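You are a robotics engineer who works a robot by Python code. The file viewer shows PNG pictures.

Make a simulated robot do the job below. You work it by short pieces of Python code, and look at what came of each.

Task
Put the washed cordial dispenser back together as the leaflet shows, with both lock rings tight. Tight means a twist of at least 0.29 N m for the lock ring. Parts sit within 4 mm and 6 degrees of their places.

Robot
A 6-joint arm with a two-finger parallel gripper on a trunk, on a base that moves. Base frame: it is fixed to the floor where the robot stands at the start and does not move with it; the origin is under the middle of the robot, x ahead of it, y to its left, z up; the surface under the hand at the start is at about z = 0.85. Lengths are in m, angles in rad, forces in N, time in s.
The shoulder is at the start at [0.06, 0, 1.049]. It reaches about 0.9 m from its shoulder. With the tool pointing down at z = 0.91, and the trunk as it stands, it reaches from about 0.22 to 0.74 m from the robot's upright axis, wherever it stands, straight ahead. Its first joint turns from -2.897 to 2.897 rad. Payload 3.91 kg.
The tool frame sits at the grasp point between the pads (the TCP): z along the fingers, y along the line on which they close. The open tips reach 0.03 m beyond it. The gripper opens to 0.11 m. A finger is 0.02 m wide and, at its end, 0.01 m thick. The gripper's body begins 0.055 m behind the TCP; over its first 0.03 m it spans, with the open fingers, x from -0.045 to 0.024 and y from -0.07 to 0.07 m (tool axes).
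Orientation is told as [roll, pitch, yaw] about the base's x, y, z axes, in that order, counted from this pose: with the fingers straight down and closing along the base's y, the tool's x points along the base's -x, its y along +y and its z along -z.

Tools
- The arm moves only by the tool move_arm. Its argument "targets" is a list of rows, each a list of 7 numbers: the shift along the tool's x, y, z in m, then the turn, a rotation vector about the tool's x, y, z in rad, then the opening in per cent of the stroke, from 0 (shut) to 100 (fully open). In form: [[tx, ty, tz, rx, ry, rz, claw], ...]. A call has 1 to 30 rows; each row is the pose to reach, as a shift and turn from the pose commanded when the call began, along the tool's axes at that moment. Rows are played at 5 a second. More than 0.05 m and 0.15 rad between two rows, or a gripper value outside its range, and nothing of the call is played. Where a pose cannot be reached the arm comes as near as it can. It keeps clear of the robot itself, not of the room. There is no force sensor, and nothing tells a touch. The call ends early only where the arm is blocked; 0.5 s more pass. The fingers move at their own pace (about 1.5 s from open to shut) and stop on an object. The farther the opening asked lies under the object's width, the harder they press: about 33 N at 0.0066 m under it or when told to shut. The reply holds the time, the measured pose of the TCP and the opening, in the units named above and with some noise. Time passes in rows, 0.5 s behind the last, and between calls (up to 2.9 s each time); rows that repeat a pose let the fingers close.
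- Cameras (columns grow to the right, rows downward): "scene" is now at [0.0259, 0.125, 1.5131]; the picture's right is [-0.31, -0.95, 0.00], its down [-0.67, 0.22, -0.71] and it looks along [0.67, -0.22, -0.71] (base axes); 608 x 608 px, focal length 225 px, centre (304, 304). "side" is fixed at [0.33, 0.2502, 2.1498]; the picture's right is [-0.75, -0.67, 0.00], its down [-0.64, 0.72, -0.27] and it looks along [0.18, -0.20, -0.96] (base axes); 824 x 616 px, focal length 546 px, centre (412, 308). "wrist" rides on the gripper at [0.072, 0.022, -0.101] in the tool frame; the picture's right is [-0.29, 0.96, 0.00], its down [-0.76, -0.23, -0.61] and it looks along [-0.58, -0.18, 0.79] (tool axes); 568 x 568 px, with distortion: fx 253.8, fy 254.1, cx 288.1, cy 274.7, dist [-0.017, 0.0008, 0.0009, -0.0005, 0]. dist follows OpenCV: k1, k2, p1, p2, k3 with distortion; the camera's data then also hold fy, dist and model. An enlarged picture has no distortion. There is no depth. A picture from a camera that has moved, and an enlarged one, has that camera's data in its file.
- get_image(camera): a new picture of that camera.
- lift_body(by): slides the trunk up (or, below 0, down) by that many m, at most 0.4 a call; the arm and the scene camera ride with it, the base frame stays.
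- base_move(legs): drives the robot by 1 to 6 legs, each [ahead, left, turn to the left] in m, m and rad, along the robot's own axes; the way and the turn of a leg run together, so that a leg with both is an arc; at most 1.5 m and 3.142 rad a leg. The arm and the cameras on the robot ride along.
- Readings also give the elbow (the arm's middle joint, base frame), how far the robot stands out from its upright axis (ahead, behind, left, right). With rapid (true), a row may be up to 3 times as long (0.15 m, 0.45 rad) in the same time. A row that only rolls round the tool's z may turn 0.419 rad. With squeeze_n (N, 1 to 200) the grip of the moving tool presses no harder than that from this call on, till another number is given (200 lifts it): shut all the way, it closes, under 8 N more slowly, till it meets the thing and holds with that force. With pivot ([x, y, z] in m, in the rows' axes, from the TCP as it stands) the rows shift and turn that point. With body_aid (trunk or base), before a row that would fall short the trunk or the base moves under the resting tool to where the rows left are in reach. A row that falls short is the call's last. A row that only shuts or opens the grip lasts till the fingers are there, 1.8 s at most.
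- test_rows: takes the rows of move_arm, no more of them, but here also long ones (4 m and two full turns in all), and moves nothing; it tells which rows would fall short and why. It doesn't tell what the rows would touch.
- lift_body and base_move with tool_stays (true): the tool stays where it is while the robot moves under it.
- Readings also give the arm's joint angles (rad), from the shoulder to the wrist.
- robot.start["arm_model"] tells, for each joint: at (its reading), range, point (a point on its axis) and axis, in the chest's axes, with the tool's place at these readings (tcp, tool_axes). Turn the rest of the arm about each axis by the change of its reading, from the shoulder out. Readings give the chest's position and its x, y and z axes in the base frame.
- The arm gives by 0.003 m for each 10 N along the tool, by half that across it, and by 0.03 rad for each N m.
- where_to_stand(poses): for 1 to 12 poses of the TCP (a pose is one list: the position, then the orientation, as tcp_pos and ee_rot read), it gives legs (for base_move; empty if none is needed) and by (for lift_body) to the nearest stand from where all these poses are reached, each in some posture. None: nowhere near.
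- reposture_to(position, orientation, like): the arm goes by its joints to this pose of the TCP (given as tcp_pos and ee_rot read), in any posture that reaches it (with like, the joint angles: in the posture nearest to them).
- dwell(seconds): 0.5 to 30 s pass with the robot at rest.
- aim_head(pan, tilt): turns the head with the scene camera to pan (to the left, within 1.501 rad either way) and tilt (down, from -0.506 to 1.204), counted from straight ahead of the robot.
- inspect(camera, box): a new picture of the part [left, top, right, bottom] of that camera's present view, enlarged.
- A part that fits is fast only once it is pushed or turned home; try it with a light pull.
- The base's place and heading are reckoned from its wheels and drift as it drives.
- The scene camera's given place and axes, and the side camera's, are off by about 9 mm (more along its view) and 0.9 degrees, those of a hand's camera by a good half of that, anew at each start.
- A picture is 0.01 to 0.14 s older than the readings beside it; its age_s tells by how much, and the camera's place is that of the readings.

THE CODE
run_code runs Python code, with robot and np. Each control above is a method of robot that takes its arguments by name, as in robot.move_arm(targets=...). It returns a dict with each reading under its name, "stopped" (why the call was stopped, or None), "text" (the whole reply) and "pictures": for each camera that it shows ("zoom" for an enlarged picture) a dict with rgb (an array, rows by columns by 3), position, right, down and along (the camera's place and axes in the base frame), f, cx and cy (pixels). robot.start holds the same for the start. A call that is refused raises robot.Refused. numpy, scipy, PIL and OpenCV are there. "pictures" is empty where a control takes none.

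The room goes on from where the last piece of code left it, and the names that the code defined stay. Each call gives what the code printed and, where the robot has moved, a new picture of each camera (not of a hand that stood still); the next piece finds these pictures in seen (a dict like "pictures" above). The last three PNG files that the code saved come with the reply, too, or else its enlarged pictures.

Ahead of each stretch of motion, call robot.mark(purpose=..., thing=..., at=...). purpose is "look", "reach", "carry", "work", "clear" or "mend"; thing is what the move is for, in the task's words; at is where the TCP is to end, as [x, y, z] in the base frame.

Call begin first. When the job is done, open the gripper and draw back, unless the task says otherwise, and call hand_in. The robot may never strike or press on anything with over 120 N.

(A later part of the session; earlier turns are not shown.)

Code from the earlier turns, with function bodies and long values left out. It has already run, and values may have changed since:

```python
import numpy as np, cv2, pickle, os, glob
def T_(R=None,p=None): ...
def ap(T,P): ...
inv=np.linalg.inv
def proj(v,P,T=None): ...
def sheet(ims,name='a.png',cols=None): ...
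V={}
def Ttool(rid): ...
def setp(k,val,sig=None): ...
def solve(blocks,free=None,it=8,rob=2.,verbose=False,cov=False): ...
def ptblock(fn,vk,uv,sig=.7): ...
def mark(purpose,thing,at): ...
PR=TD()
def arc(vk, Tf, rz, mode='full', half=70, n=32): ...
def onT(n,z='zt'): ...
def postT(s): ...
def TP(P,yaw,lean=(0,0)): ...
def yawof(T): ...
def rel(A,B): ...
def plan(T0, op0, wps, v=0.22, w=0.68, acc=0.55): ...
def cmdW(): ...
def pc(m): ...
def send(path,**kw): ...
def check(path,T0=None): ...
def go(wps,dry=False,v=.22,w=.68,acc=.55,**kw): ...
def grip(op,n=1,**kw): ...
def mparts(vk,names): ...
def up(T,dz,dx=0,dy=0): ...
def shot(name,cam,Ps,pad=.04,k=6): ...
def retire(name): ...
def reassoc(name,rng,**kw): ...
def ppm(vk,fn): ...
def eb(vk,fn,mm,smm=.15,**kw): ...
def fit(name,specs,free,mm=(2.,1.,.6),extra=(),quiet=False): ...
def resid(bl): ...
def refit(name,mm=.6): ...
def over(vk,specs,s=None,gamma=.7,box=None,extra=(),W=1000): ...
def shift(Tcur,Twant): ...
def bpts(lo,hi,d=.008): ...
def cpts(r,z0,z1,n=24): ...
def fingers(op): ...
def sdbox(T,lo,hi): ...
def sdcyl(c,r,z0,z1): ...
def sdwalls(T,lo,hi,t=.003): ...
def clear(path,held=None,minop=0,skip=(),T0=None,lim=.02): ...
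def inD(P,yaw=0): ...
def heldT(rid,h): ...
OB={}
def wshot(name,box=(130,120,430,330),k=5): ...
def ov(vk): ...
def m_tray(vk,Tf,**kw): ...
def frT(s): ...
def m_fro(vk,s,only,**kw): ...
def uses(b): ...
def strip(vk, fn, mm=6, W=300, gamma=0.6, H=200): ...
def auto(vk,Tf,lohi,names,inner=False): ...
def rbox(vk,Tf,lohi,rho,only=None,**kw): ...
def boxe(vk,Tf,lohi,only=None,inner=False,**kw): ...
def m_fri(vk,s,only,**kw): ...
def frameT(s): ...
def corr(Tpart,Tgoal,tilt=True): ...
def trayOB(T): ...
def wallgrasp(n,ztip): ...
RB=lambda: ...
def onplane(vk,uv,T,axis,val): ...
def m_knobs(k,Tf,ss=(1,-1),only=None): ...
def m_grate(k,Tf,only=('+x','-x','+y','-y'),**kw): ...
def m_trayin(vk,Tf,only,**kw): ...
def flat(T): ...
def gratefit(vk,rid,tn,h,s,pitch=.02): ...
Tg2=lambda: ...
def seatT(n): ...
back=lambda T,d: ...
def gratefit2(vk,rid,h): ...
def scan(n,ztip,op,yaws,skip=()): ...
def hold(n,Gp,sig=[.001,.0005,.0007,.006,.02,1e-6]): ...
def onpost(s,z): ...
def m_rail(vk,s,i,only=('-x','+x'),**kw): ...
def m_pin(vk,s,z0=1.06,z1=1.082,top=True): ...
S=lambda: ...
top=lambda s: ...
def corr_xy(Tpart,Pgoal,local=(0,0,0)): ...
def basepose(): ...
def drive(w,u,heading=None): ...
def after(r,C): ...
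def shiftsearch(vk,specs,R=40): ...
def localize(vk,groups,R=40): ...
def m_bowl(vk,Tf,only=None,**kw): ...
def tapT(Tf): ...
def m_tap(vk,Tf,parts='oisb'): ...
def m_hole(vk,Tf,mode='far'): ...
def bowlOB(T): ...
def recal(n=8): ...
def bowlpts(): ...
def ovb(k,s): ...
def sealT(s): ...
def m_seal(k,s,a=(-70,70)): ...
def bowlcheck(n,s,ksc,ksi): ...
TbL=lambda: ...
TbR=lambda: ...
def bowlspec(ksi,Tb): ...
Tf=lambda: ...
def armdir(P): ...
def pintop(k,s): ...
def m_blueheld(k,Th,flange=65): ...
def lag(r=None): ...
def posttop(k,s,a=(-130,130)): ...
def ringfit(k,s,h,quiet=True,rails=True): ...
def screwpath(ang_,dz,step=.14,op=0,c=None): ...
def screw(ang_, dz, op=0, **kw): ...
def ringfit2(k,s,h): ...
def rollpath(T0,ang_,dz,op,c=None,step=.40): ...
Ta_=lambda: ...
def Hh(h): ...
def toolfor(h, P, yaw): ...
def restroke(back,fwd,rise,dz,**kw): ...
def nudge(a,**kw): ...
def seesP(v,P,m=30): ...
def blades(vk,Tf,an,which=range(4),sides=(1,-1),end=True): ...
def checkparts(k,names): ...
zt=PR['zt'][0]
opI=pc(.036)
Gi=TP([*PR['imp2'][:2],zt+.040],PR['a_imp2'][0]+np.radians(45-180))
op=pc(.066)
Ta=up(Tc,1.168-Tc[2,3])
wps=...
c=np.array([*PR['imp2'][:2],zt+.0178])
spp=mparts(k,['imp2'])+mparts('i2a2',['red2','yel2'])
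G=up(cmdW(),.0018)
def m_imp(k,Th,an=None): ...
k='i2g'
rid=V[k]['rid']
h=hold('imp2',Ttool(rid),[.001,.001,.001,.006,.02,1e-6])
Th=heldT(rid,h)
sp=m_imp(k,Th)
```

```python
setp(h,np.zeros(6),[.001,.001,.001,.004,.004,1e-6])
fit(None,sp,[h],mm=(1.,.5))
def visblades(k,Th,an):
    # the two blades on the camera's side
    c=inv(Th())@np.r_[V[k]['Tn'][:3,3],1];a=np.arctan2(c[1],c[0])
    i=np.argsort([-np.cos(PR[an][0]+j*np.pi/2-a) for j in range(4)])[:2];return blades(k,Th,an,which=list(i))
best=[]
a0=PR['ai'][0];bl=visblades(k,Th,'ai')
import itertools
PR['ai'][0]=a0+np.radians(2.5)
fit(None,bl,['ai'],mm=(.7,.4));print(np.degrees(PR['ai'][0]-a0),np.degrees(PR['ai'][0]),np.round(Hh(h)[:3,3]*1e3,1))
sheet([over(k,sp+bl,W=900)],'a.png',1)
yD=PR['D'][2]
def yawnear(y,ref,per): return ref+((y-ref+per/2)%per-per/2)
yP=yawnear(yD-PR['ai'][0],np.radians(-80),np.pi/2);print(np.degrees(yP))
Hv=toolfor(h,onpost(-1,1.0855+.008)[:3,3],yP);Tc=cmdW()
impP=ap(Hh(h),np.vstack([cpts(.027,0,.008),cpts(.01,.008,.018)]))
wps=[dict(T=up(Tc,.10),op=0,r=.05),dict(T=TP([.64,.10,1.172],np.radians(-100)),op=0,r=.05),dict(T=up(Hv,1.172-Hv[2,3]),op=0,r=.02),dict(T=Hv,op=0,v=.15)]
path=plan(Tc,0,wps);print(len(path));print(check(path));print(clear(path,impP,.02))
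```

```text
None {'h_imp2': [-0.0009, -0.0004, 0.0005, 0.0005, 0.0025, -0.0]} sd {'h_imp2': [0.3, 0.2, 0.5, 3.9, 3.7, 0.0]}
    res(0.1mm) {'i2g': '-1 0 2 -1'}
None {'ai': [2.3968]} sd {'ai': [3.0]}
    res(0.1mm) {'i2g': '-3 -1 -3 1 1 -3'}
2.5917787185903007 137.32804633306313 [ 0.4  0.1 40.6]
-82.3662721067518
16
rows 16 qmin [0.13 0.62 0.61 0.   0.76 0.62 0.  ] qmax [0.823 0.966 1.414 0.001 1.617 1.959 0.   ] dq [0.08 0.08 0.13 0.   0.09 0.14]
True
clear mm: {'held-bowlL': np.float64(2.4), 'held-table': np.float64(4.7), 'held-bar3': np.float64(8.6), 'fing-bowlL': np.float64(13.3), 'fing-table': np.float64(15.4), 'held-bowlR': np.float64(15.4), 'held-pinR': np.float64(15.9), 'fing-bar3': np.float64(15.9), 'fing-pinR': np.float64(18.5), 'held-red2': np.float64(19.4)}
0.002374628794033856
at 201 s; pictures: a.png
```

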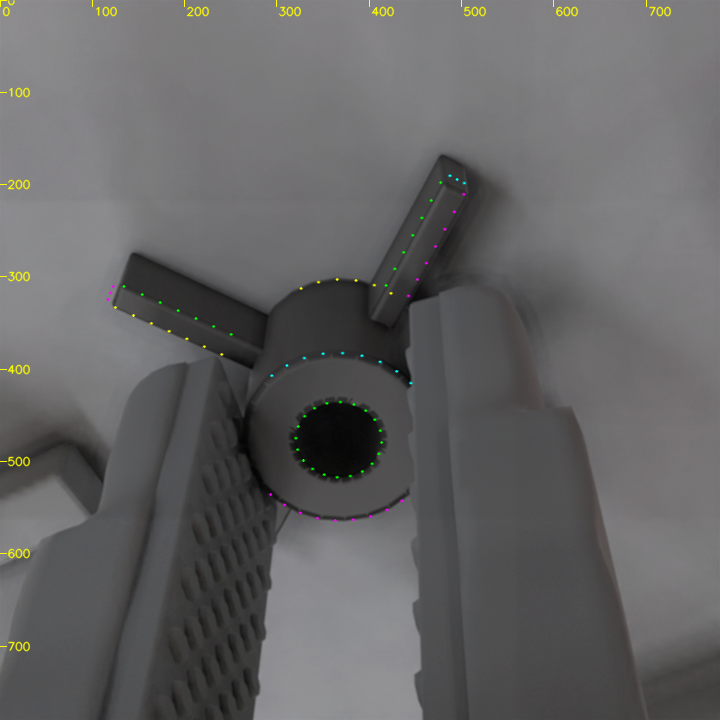

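```python
PR['s_bl'][:]=[.0257,.0013,.0083]
wps=[dict(T=up(Tc,.11),op=0,r=.05),dict(T=TP([.645,.135,1.18],np.radians(-100)),op=0,r=.05),dict(T=up(Hv,1.178-Hv[2,3]),op=0,r=.02),dict(T=Hv,op=0,v=.15)]
path=plan(Tc,0,wps);d=clear(path,impP,.02,skip=('table','bar3'))
assert d>.012
mark('carry','black impeller (right bowl)',toolfor(h,onpost(-1,1.0556)[:3,3],yP)[:3,3])
go(wps)
k='i2h';wshot(k,(200,110,370,290),5);rid=V[k]['rid'];Th=heldT(rid,h)
def m_ringon(k,s): 
    Tr=lambda:onpost(s,1.0138)
    return [arc(k,Tr,lambda:(PR['s_blue'][3],0),'near',60)]
def m_postv(k,s,z1=1.068): return m_pin(k,s,1.058,z1,False)+[arc(k,postT(s),lambda:(PR['s_ptop'][0],PR['s_ptop'][1]),'near',60)]
sf=m_postv(k,-1)+m_ringon(k,-1)
print(shiftsearch(k,sf,25))
sheet([over(k,sf+m_imp(k,Th),W=900)],'a.png',1)
```

```text
clear mm: {'held-pinR': np.float64(15.9), 'held-bowlL': np.float64(17.9), 'fing-pinR': np.float64(18.5), 'held-red2': np.float64(19.4)}
rows 17 qmin [0.13 0.6  0.58 0.   0.76 0.62 0.  ] qmax [0.823 0.967 1.414 0.001 1.63  1.959 0.   ] dq [0.08 0.08 0.13 0.   0.1  0.14]
t=204.6 stop: None tcp [ 0.5869 -0.1407  1.1343] yaw -82.5 op 0.019 | read-cmd mm [-1.3 -0.2  0.2] mrad [ 0.6  3.1 -2.1] q [0.82, 0.95, 0.0, 0.65, -0.0, 1.54, 0.62] chest z 1.143
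[0. 5.]
at 205 s; pictures: scene, wrist, side, a.png
```

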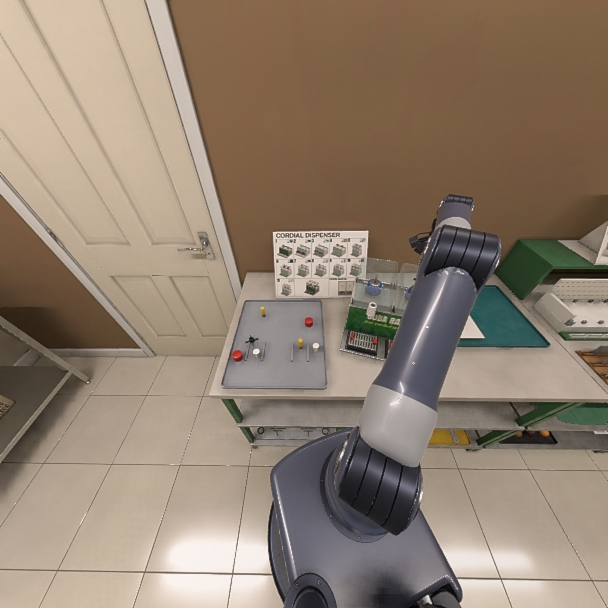

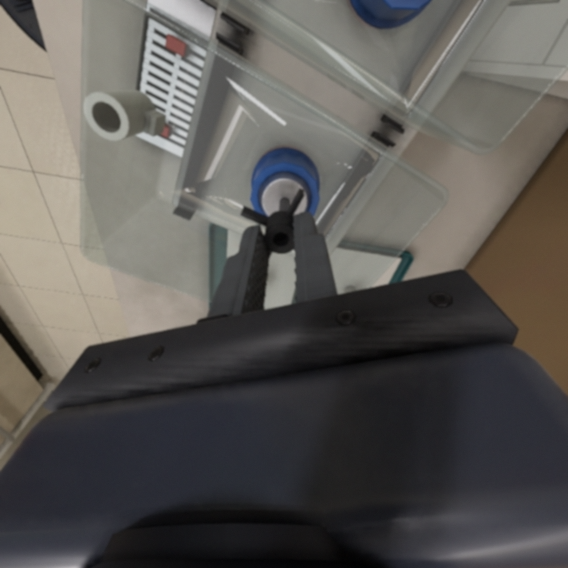

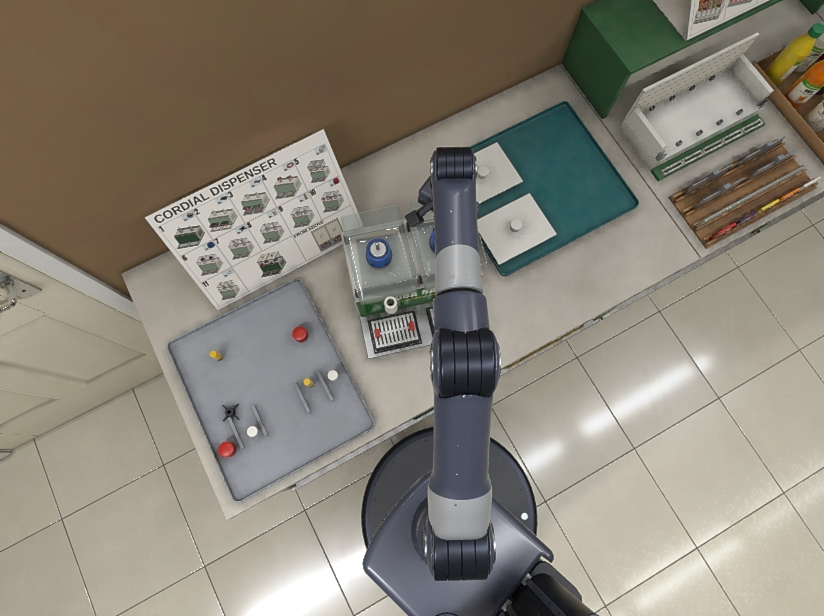

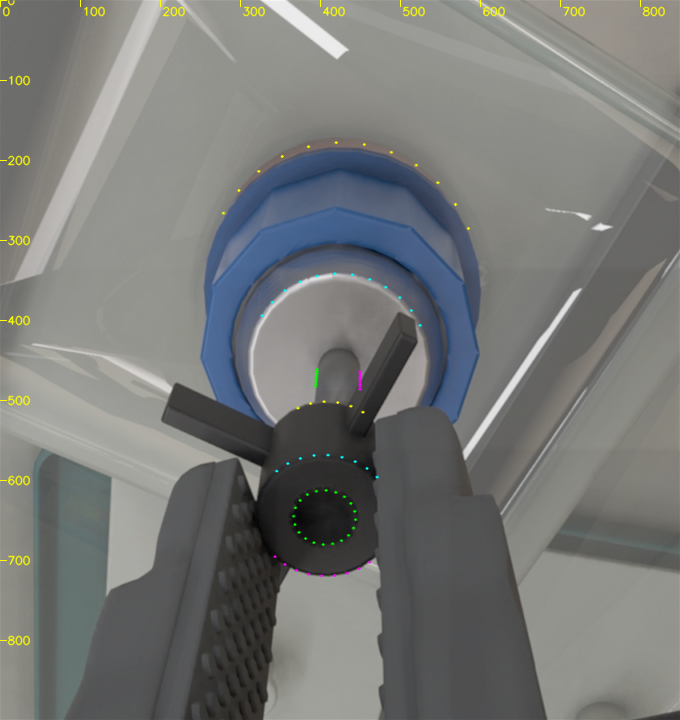

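```python
wshot('i2h2',(70,75,180,160),6)
def m_pinfoot(k,s): return [arc(k,postT(s),lambda:(PR['s_post'][3],PR['s_ptop'][1]),'near',75,n=24)]
def m_ringtop(k,s,half=70):
    Tr=lambda:onpost(s,1.0138);return [arc(k,Tr,lambda:(PR['s_blue'][0],PR['s_blue'][2]),'near',half)]
sf=m_pin(k,-1,1.058,1.068,False)+m_pinfoot(k,-1)+m_ringon(k,-1)+m_ringtop(k,-1)
c=onpost(-1,1.056)[:3,3];solve([ptblock(lambda:c,k,proj(V[k],c)+[0,4],1.5)],['t%d'%rid])
st=m_tap('i2h2',TbR,'oi')
fit(None,sf+st,['t%d'%rid],mm=(1.,.6,.4))
fit(None,m_imp(k,Th),[h],mm=(.6,.4))
e=rel(onpost(-1,0),Th());print(np.round(e*1000,1));print('tool-cmd',np.round((Ttool(rid)[:3,3]-cmdW()[:3,3])*1e3,1),np.round(Hh(h)[:3,3]*1e3,1))
sheet([over(k,sf+m_imp(k,Th),W=900,box='auto'),over('i2h2',st,W=700)],'a.png',2)
```

```text
None {'t90': [0.0006, 0.0002, 0.0003, -0.0001, 0.0006, -0.0013]} sd {'t90': [0.1, 0.1, 0.2, 1.1, 1.1, 0.8]}
    res(0.1mm) {'i2h': '0 1 -1 1 1', 'i2h2': '0 -1'}
None {'h_imp2': [-0.0008, -0.0006, 0.0004, 0.0001, -0.0006, 0.0]} sd {'h_imp2': [0.3, 0.2, 0.5, 3.9, 3.7, 0.0]}
    res(0.1mm) {'i2h': '0 0 -1 0'}
[  -1.    -0.5 1093.7   -2.7    1.7 -825.8]
tool-cmd [-0.9  0.3  0.4] [ 0.3 -0.  40.8]
at 205 s; pictures: a.png
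```

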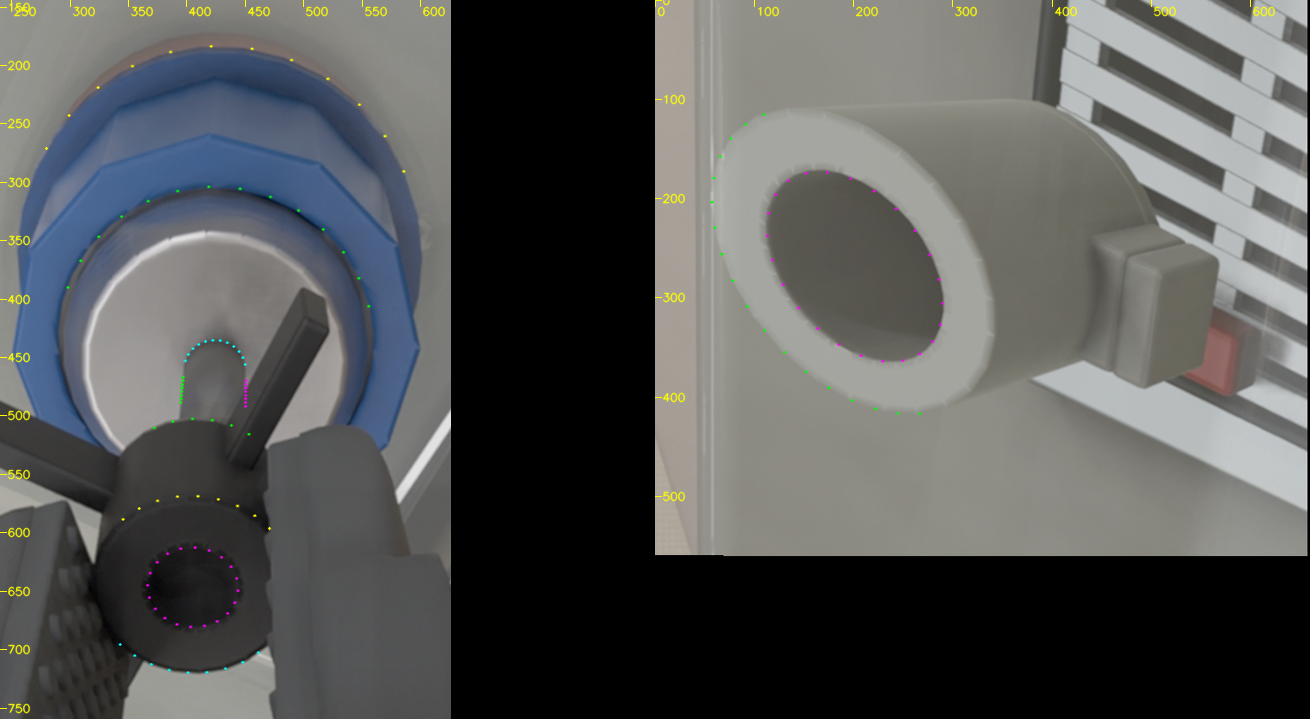

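```python
T1=corr_xy(Th(),onpost(-1,1.089)[:3,3]);T2=up(T1,-.011)
go([dict(T=T1,op=0,r=.001,v=.05),dict(T=T2,op=0,v=.04)])
print('lag',lag())
k='i2i';wshot(k,(220,130,350,290),6);rid=V[k]['rid'];Th=heldT(rid,h)
sf=m_ringon(k,-1)+m_ringtop(k,-1)
print(shiftsearch(k,sf,20),shiftsearch(k,m_imp(k,Th),20))
sheet([over(k,sf+m_imp(k,Th),W=900)],'a.png',1)
```

```text
move mm [ 1.1 -0.2 -4.7]
rows 3 qmin [0.82 0.95 0.66 0.   1.5  0.63 0.  ] qmax [0.818 0.955 0.686 0.    1.527 0.627 0.   ] dq [0.   0.   0.01 0.   0.02 0.  ]
t=205.5 stop: None tcp [ 0.589  -0.1411  1.1187] yaw -82.5 op 0.019 | read-cmd mm [-0.3 -0.4  0.3] mrad [ 0.6  3.1 -2.1] q [0.82, 0.96, 0.0, 0.68, -0.0, 1.51, 0.63] chest z 1.143
lag 0.001187802484255096
[ 4. 12.] [0. 1.]
at 206 s; pictures: scene, wrist, side, a.png
```

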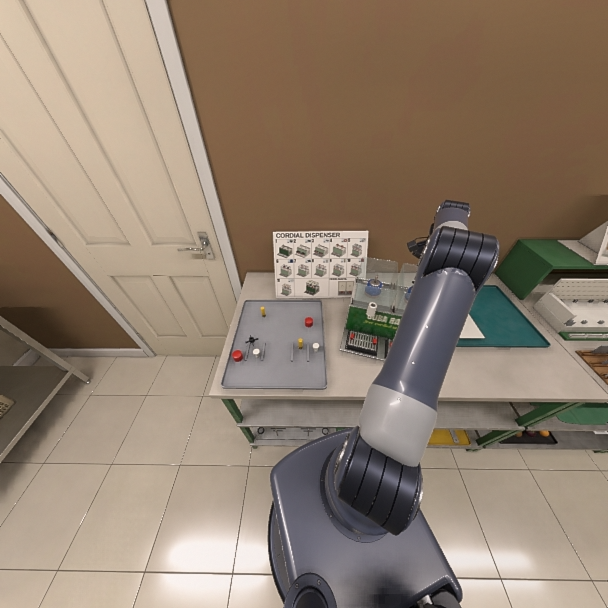

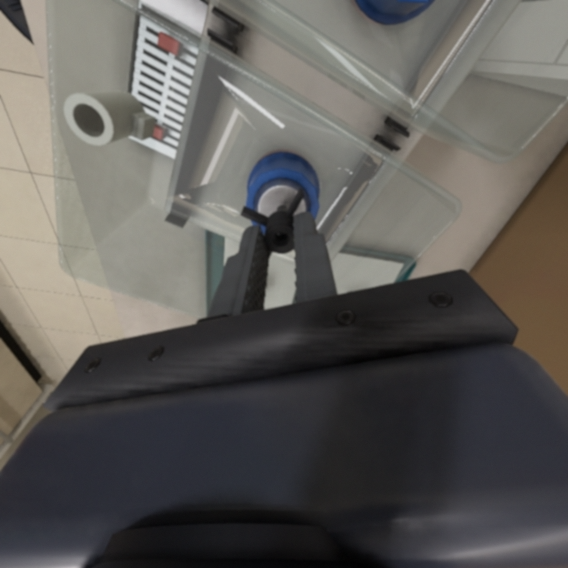

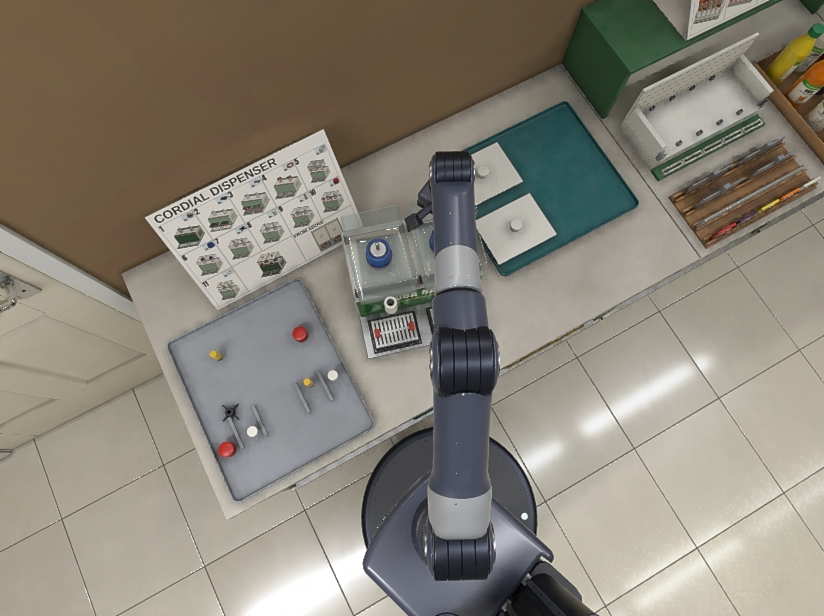

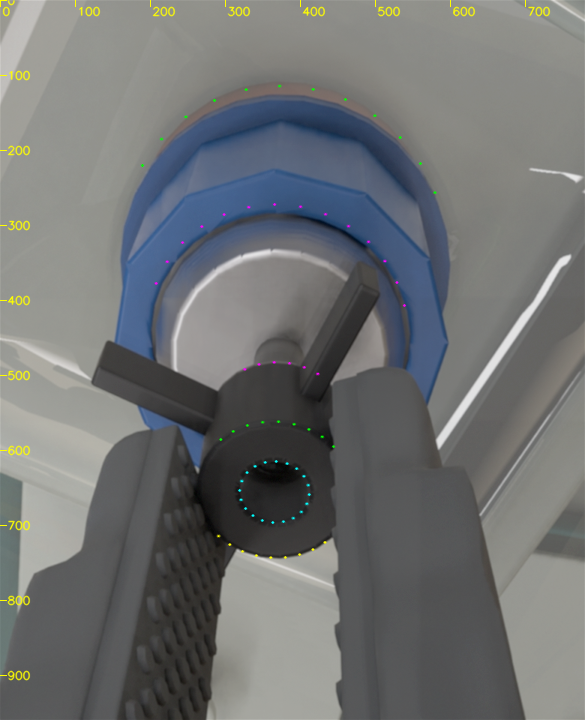

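```python
go([dict(T=up(cmdW(),-.0228),op=0,v=.07)])
print('lag',lag())
k='i2j';wshot(k,(210,140,360,300),5);rid=V[k]['rid'];Th=heldT(rid,h)
sf=m_ringon(k,-1)+m_ringtop(k,-1,25)+pintop(k,-1)+m_pin(k,-1,1.077,1.082,False)
d=shiftsearch(k,sf,20);c=onpost(-1,1.07)[:3,3];solve([ptblock(lambda:c,k,proj(V[k],c)+d,1.5)],['t%d'%rid])
fit(None,sf,['t%d'%rid],mm=(.8,.5));fit(None,m_imp(k,Th)[1:],[h],mm=(.8,.4))
print(np.round(rel(onpost(-1,0),Th())*1000,1),np.round(Hh(h)[:3,3]*1e3,1))
sheet([over(k,sf+m_imp(k,Th),W=900)],'a.png',1)
```

```text
rows 3 qmin [ 0.82  0.96  0.7  -0.    1.44  0.63  0.  ] qmax [ 0.818  0.97   0.726 -0.     1.485  0.627  0.   ] dq [0.   0.01 0.02 0.   0.03 0.  ]
t=206.9 stop: None tcp [ 0.5897 -0.1413  1.0953] yaw -82.5 op 0.019 | read-cmd mm [ 0.4 -0.6 -0.3] mrad [ 0.6  3.1 -2.1] q [0.82, 0.97, 0.0, 0.72, -0.0, 1.45, 0.63] chest z 1.143
lag 0.000454992145535682
None {'t92': [0.0011, -0.0001, 0.0003, -0.0001, 0.0002, -0.0]} sd {'t92': [0.2, 0.1, 0.4, 1.1, 1.1, 1.2]}
    res(0.1mm) {'i2j': '0 0 0 0 1'}
None {'h_imp2': [-0.0009, -0.0004, 0.0006, -0.0001, 0.0009, 0.0]} sd {'h_imp2': [0.3, 0.2, 0.6, 3.9, 3.7, 0.0]}
    res(0.1mm) {'i2j': '0 0 -1'}
[   0.1    0.5 1054.6   -3.     2.4 -827.4] [ 0.3  0.1 40.6]
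at 207 s; pictures: scene, wrist, side, a.png
```

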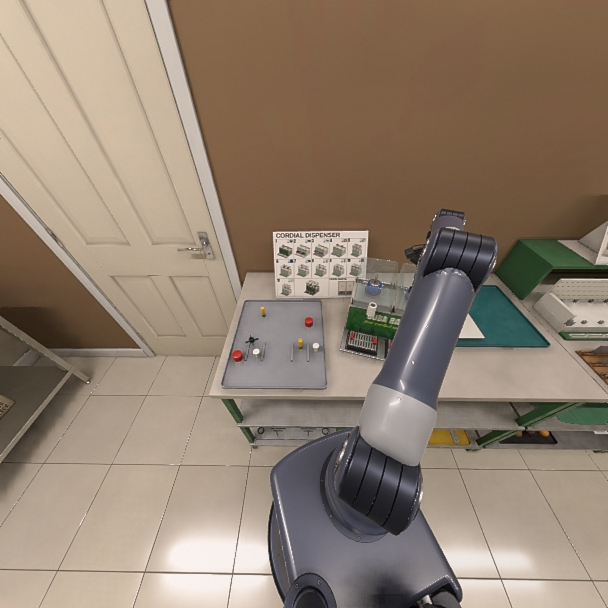

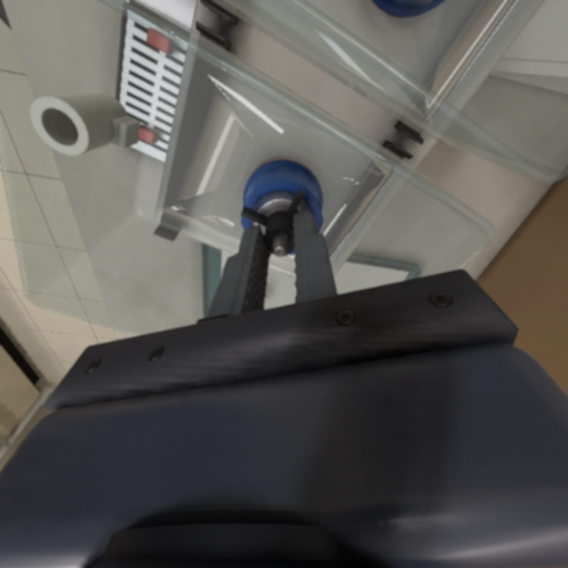

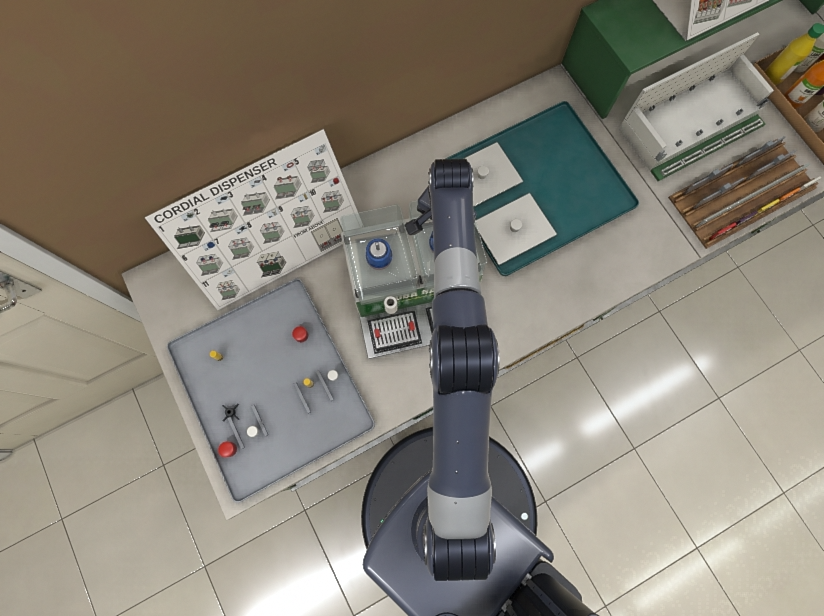

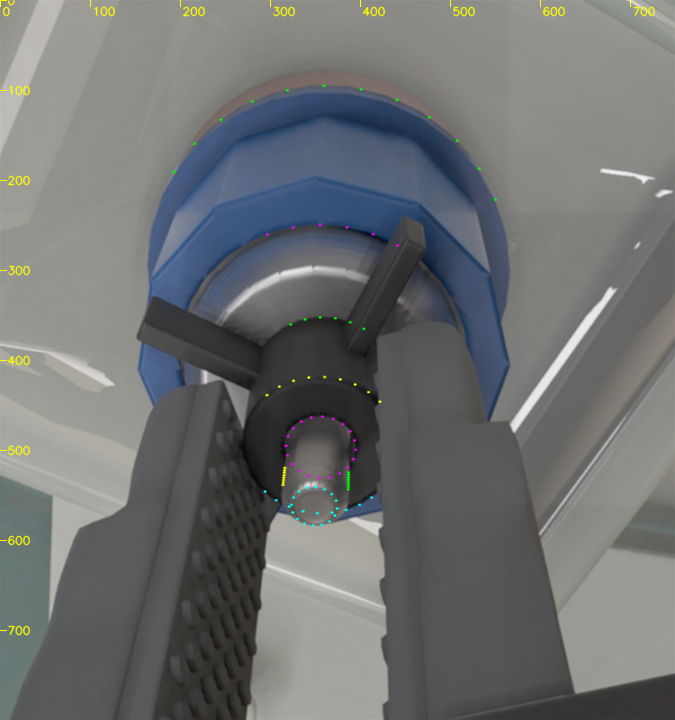

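```python
Tc=cmdW()
mark('clear','black impeller (right bowl)',up(Tc,.07)[:3,3])
grip(opI,squeeze_n=200)
k='i2k';wshot(k,(210,140,360,300),5);rid=V[k]['rid'];Th=heldT(rid,h)
print('shift after release',shiftsearch(k,m_imp(k,Th)[1:],20))
imA=over(k,m_imp(k,Th),W=700)
OB['impR']=sdcyl(onpost(-1,0)[:3,3],.026,1.0556,1.064);OB['hubR']=sdcyl(onpost(-1,0)[:3,3],.010,1.0556,1.0734)
imB=checkparts('sc_p2',['imp1','wh1','red1'])
Gi=TP([*PR['imp1'][:2],zt+.0415],PR['a_imp1'][0]+np.radians(45-90))
Ta=up(Tc,1.168-Tc[2,3])
wps=[dict(T=Ta,op=opI,r=.02),dict(T=TP([.655,.125,1.172],np.radians(-62)),op=opI,r=.06),dict(T=up(Gi,.10),op=opI,r=.05),dict(T=Gi,op=opI,v=.15)]
path=plan(Tc,opI,wps);print(len(path));print(check(path));print(clear(path,None,0,skip=('imp1',)))
sheet([imA,imB],'a.png',2)
```

```text
t=207.7 stop: None tcp [ 0.5889 -0.1392  1.0969] yaw -82.4 op 0.0363 | read-cmd mm [-0.4  1.5  1.3] mrad [-1.9 -1.2 -0.1] q [0.82, 0.97, 0.0, 0.73, -0.0, 1.44, 0.63] chest z 1.143
shift after release [-3.  5.]
imp1 [ 0. -1.] | wh1 [ 0. -1.] | red1 [ 0. -1.] | 
22
rows 22 qmin [-0.28  0.63  0.64 -0.    0.92  0.63  0.  ] qmax [0.818 1.12  1.239 0.    1.603 0.933 0.   ] dq [0.08 0.07 0.13 0.   0.08 0.03]
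True
clear mm: {'fing-impR': np.float64(5.1), 'fing-hubR': np.float64(7.0), 'fing-table': np.float64(11.5), 'fing-pinR': np.float64(12.6), 'fing-bar0': np.float64(12.7), 'fing-postR': np.float64(13.6)}
0.005080613055000294
at 208 s; pictures: scene, wrist, side, a.png
```

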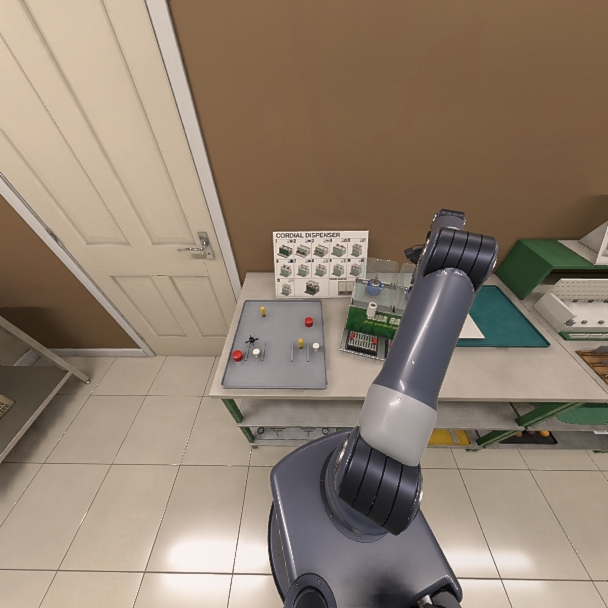

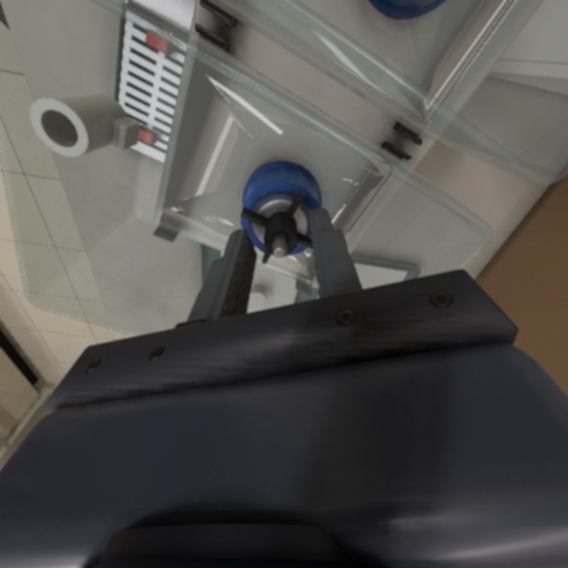

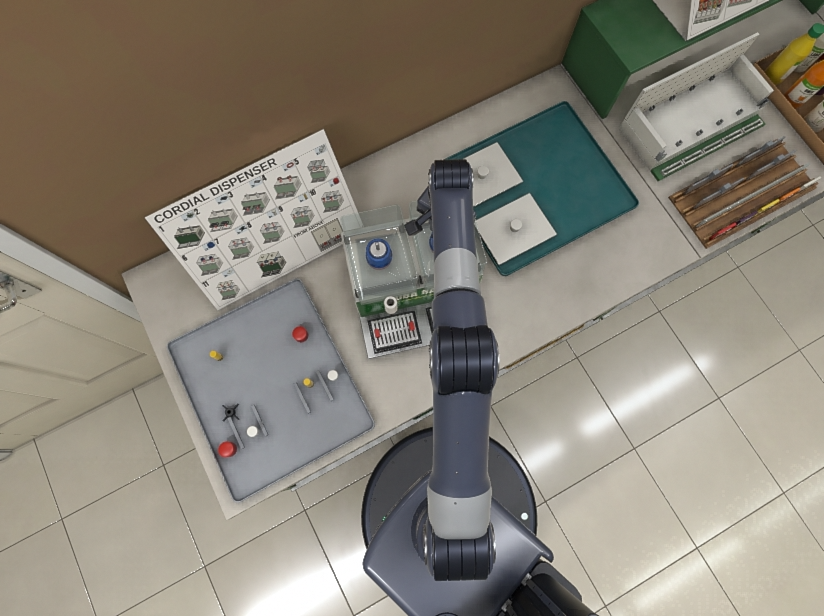

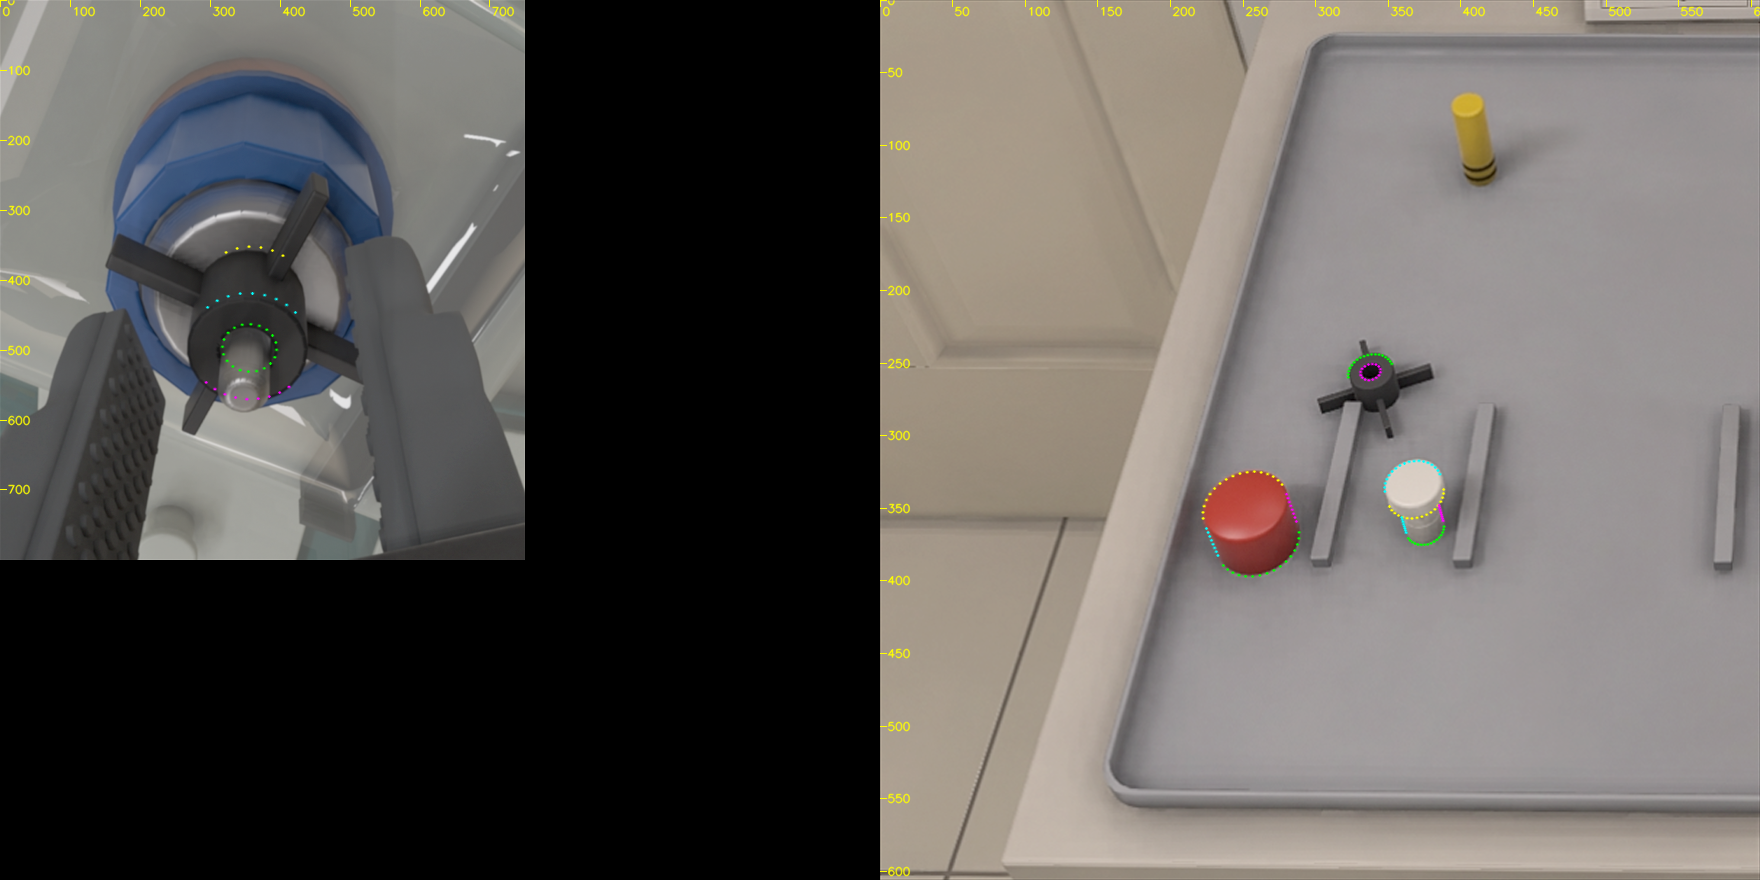

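```python
mark('reach','second black impeller',Gi[:3,3])
go(wps)
k='i1b';wshot(k,(200,130,370,300),5);rid=V[k]['rid']
sp=mparts(k,['imp1']);d=shiftsearch(k,sp,30);print(d)
c=np.array([*PR['imp1'][:2],zt+.0178]);solve([ptblock(lambda:c,k,proj(V[k],c)+d,1.5)],['t%d'%rid])
fit(None,m_imp(k,onT('imp1')),['t%d'%rid],mm=(.8,.5))
print('imp in tool',np.round((inv(Ttool(rid))@onT('imp1')())[:3,3]*1e3,1),'tool-cmd',np.round((Ttool(rid)[:3,3]-cmdW()[:3,3])*1e3,1))
sheet([over(k,sp+blades(k,onT('imp1'),'a_imp1'),W=900)],'a.png',1)
```

```text
rows 22 qmin [-0.28  0.63  0.64 -0.    0.92  0.63  0.  ] qmax [0.818 1.12  1.239 0.    1.603 0.933 0.   ] dq [0.08 0.07 0.13 0.   0.08 0.03]
t=213.1 stop: None tcp [0.7065 0.4628 0.8931] yaw -37.1 op 0.0363 | read-cmd mm [-1.4 -0.3 -2.9] mrad [-2.4  1.8 -1.9] q [-0.28, 1.12, 0.0, 1.11, -0.0, 0.91, 0.93] chest z 1.143
[1. 5.]
None {'t94': [0.0006, 0.0001, 0.0001, 0.0, 0.0, 0.0]} sd {'t94': [0.3, 0.1, 0.5, 1.2, 1.2, 1.2]}
    res(0.1mm) {'i1b': '0 0 1 0'}
imp in tool [-1.4  0.5 39.1] tool-cmd [-1.4  0.5 -2.4]
at 213 s; pictures: scene, wrist, side, a.png
```

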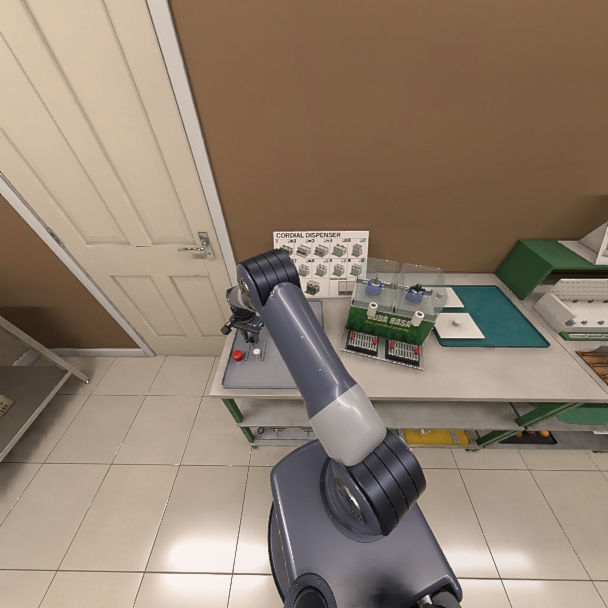

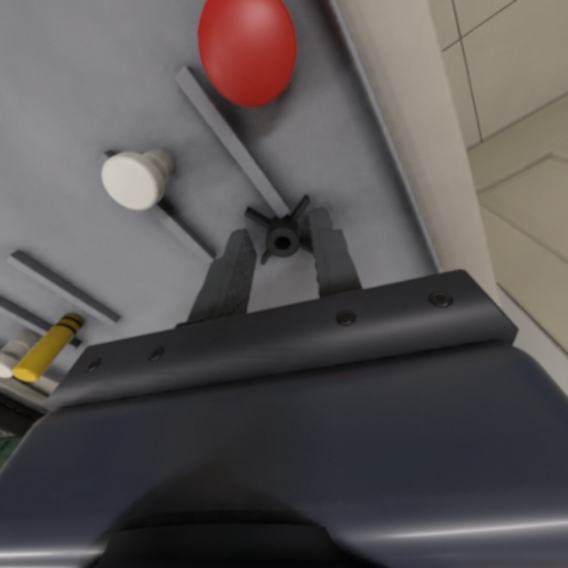

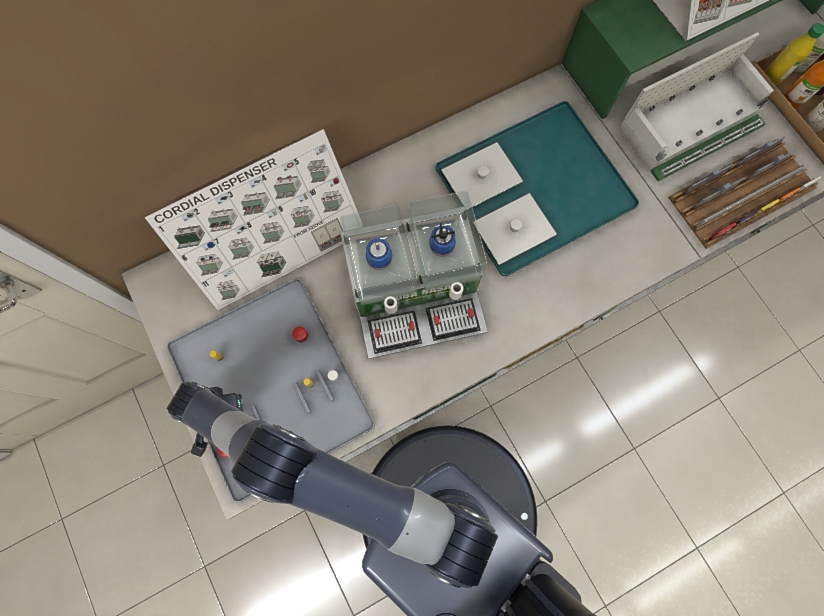

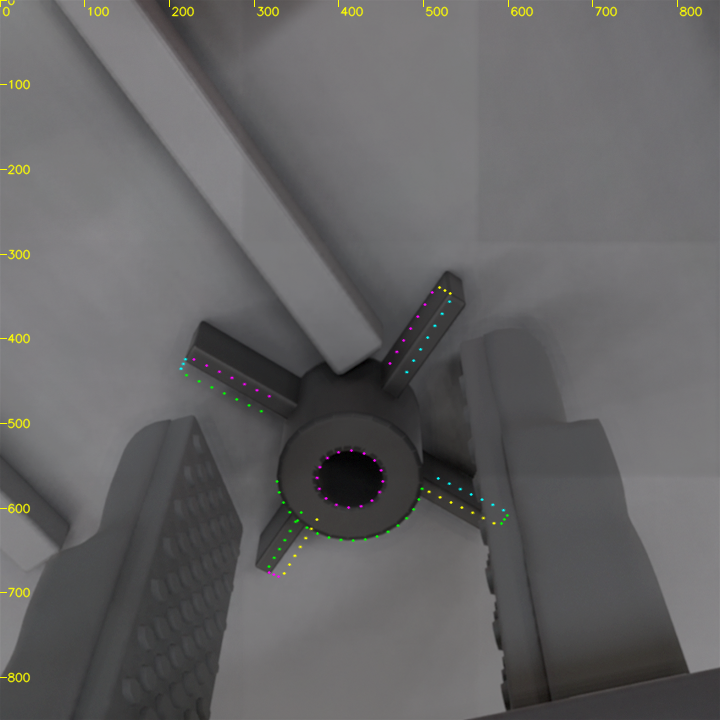

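```python
G=up(cmdW(),.0008)@T_(p=[-.001,.0003,0])
send([(G,pc(.030)),(G,0)],squeeze_n=20)
k='i1g';wshot(k,(220,160,350,290),6);rid=V[k]['rid']
h=hold('imp1',Ttool(rid),[.001,.001,.001,.004,.004,1e-6]);Th=heldT(rid,h)
sp=m_imp(k,Th)[:3]
d=shiftsearch(k,sp,20);print(d)
solve([ptblock(lambda:ap(Th(),[0,0,.0178]),k,proj(V[k],ap(Th(),[0,0,.0178]))+d,1.5)],[h])
fit(None,sp,[h],mm=(.8,.4));print(np.round(Hh(h)[:3,3]*1e3,1))
def fitblade(k,Th,a0):
    best=[];A=a0+np.radians(np.arange(-10,10.1,1))
    for a in A:
        PR['ai'][0]=a;bl=visblades(k,Th,'ai');img=cv2.GaussianBlur(V[k]['rgb'].astype(np.float32).mean(2),(0,0),1.2)
        gx=cv2.Sobel(img,cv2.CV_32F,1,0);gy=cv2.Sobel(img,cv2.CV_32F,0,1);g=np.hypot(gx,gy)
        uv=np.vstack([proj(V[k],b[1]()) for b in bl]);best.append(np.mean(np.minimum(g[uv[:,1].round().astype(int),uv[:,0].round().astype(int)],30)))
    setp('ai',[A[np.argmax(best)]],.1);return visblades(k,Th,'ai')
import cv2
bl=fitblade(k,Th,np.radians(4)-yawof(Ttool(rid)));print(np.degrees(PR['ai']))
sheet([over(k,sp+bl,W=900)],'a.png',1)
```

```text
t=214.2 stop: None tcp [0.7082 0.4636 0.8939] yaw -37.1 op 0.0192 | read-cmd mm [-0.6  0.9 -2.9] mrad [-4.1  4.5 -1.9] q [-0.28, 1.12, 0.0, 1.1, -0.0, 0.92, 0.94] chest z 1.143
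[-4. -4.]
None {'h_imp1': [-0.0003, -0.0003, -0.0004, -0.0, 0.0004, 0.0]} sd {'h_imp1': [0.4, 0.2, 0.6, 4.0, 3.9, 0.0]}
    res(0.1mm) {'i1g': '0 0 1'}
[-0.1  0.1 40.2]
[41.1068]
at 214 s; pictures: scene, wrist, side, a.png
```

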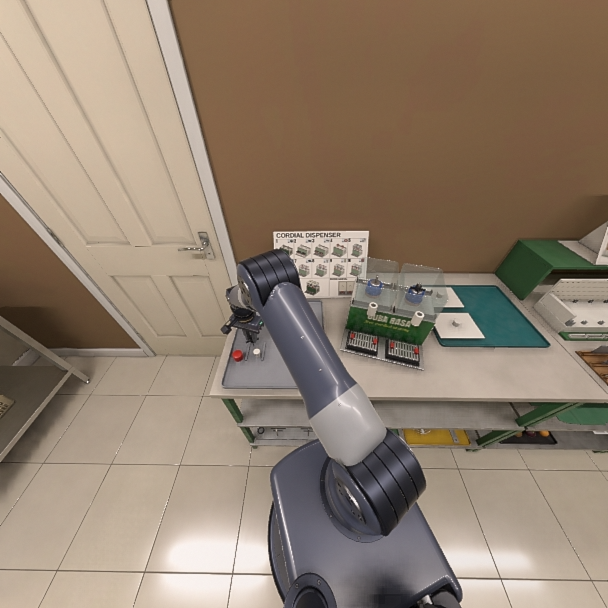

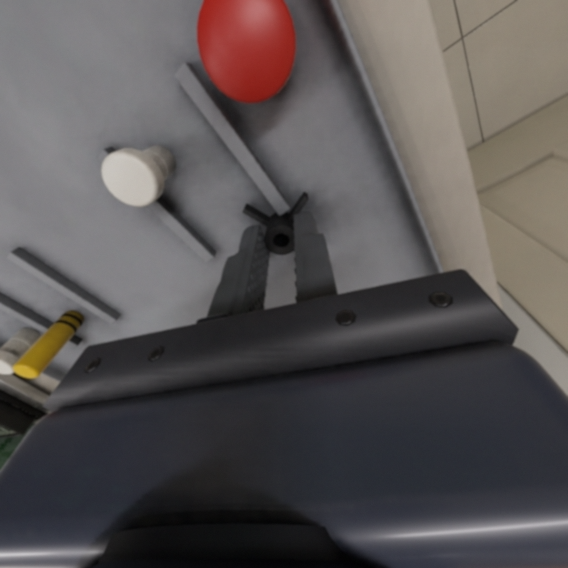

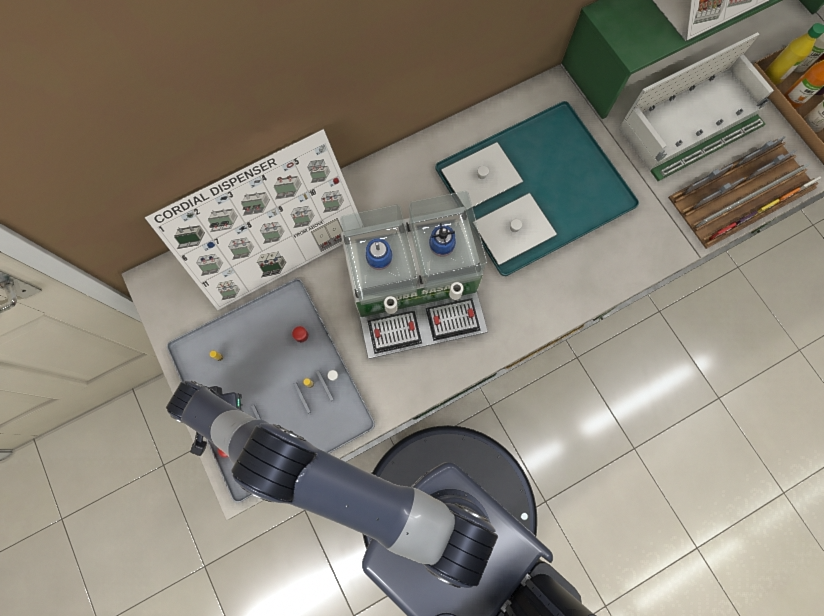

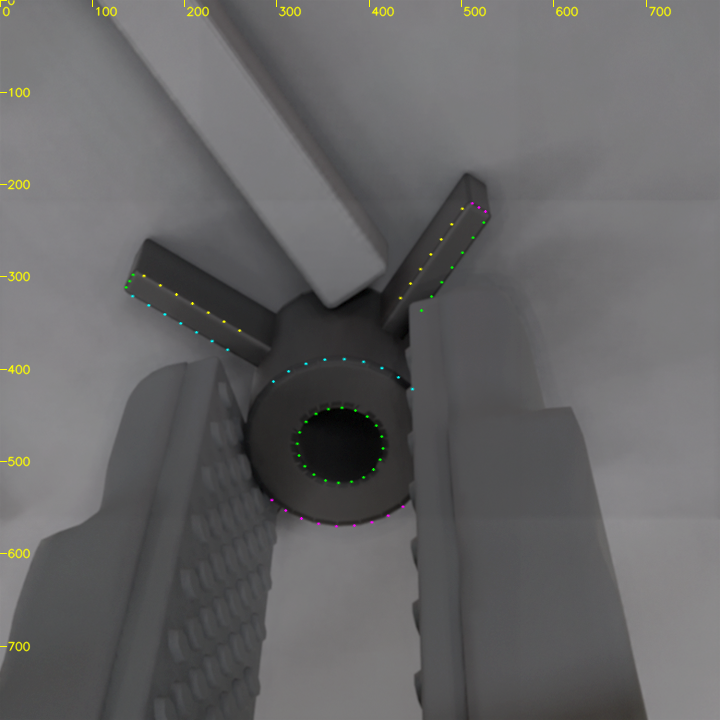

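```python
yP=yawnear(yD-PR['ai'][0],np.radians(-80),np.pi/2);print(np.degrees(yP))
Hv=toolfor(h,onpost(1,1.0855+.008)[:3,3]+[.0008,0,0],yP);Tc=cmdW()
impP=ap(Hh(h),np.vstack([cpts(.027,0,.008),cpts(.01,.008,.018)]))
wps=[dict(T=up(Tc,.09),op=0,r=.04),dict(T=TP([.683,.14,1.18],np.radians(-65)),op=0,r=.06),dict(T=up(Hv,1.178-Hv[2,3]),op=0,r=.02),dict(T=Hv,op=0,v=.15)]
path=plan(Tc,0,wps);d=clear(path,impP,.02,skip=('table','bar0'))
assert d>.012
mark('carry','black impeller (left bowl)',toolfor(h,onpost(1,1.0556)[:3,3],yP)[:3,3])
go(wps)
def postfit(k,s,extra=(),foot=True):
    rid=V[k]['rid']
    sf=m_ringon(k,s)+m_ringtop(k,s)
    if foot: sf+=m_pin(k,s,1.058,1.068,False)+m_pinfoot(k,s)
    d=shiftsearch(k,sf,25);c=onpost(s,1.05)[:3,3];solve([ptblock(lambda:c,k,proj(V[k],c)+d,1.5)],['t%d'%rid])
    fit(None,sf+list(extra),['t%d'%rid],mm=(1.,.6,.4));return sf
k='i1h';wshot(k,(200,110,370,290),5);rid=V[k]['rid'];Th=heldT(rid,h)
uv=proj(V[k],tapT(TbL())[:3,3]) if False else None
wshot('i1h2',(50,60,190,170),5);st=m_tap('i1h2',TbL,'oi')
sf=postfit(k,1,st)
fit(None,m_imp(k,Th),[h],mm=(.6,.4))
e=rel(onpost(1,0),Th());print(np.round(e*1000,1));print('tool-cmd',np.round((Ttool(rid)[:3,3]-cmdW()[:3,3])*1e3,1),np.round(Hh(h)[:3,3]*1e3,1))
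sheet([over(k,sf+m_imp(k,Th),W=900,box='auto'),over('i1h2',st,W=700)],'a.png',2)
```

```text
-76.14499949188941
clear mm: {'held-pinL': np.float64(15.7), 'fing-pinL': np.float64(17.9)}
rows 18 qmin [-0.28  0.68  0.66  0.    0.94  0.75  0.  ] qmax [0.582 1.098 1.19  0.001 1.596 0.928 0.   ] dq [0.07 0.07 0.1  0.   0.07 0.02]
t=218.9 stop: None tcp [ 0.6721 -0.0202  1.1323] yaw -75.9 op 0.0191 | read-cmd mm [-0.5  0.4 -1.4] mrad [1.3 3.4 4.3] q [0.58, 0.9, 0.0, 0.74, 0.0, 1.5, 0.75] chest z 1.142
None {'t96': [0.001, -0.0003, 0.0001, -0.0003, 0.0003, 0.0001]} sd {'t96': [0.1, 0.1, 0.2, 1.1, 1.1, 0.8]}
    res(0.1mm) {'i1h': '1 0 1 0 -1', 'i1h2': '0 -1'}
None {'h_imp1': [-0.0002, -0.0004, -0.0006, -0.0001, -0.0006, -0.0]} sd {'h_imp1': [0.3, 0.2, 0.5, 3.9, 3.7, 0.0]}
    res(0.1mm) {'i1h': '0 0 -1 0'}
[  -1.     0.3 1092.1   -1.7    1.7 -712.7]
tool-cmd [-1.2  0.9 -1.1] [-0.2 -0.1 40.5]
at 219 s; pictures: scene, wrist, side, a.png
```

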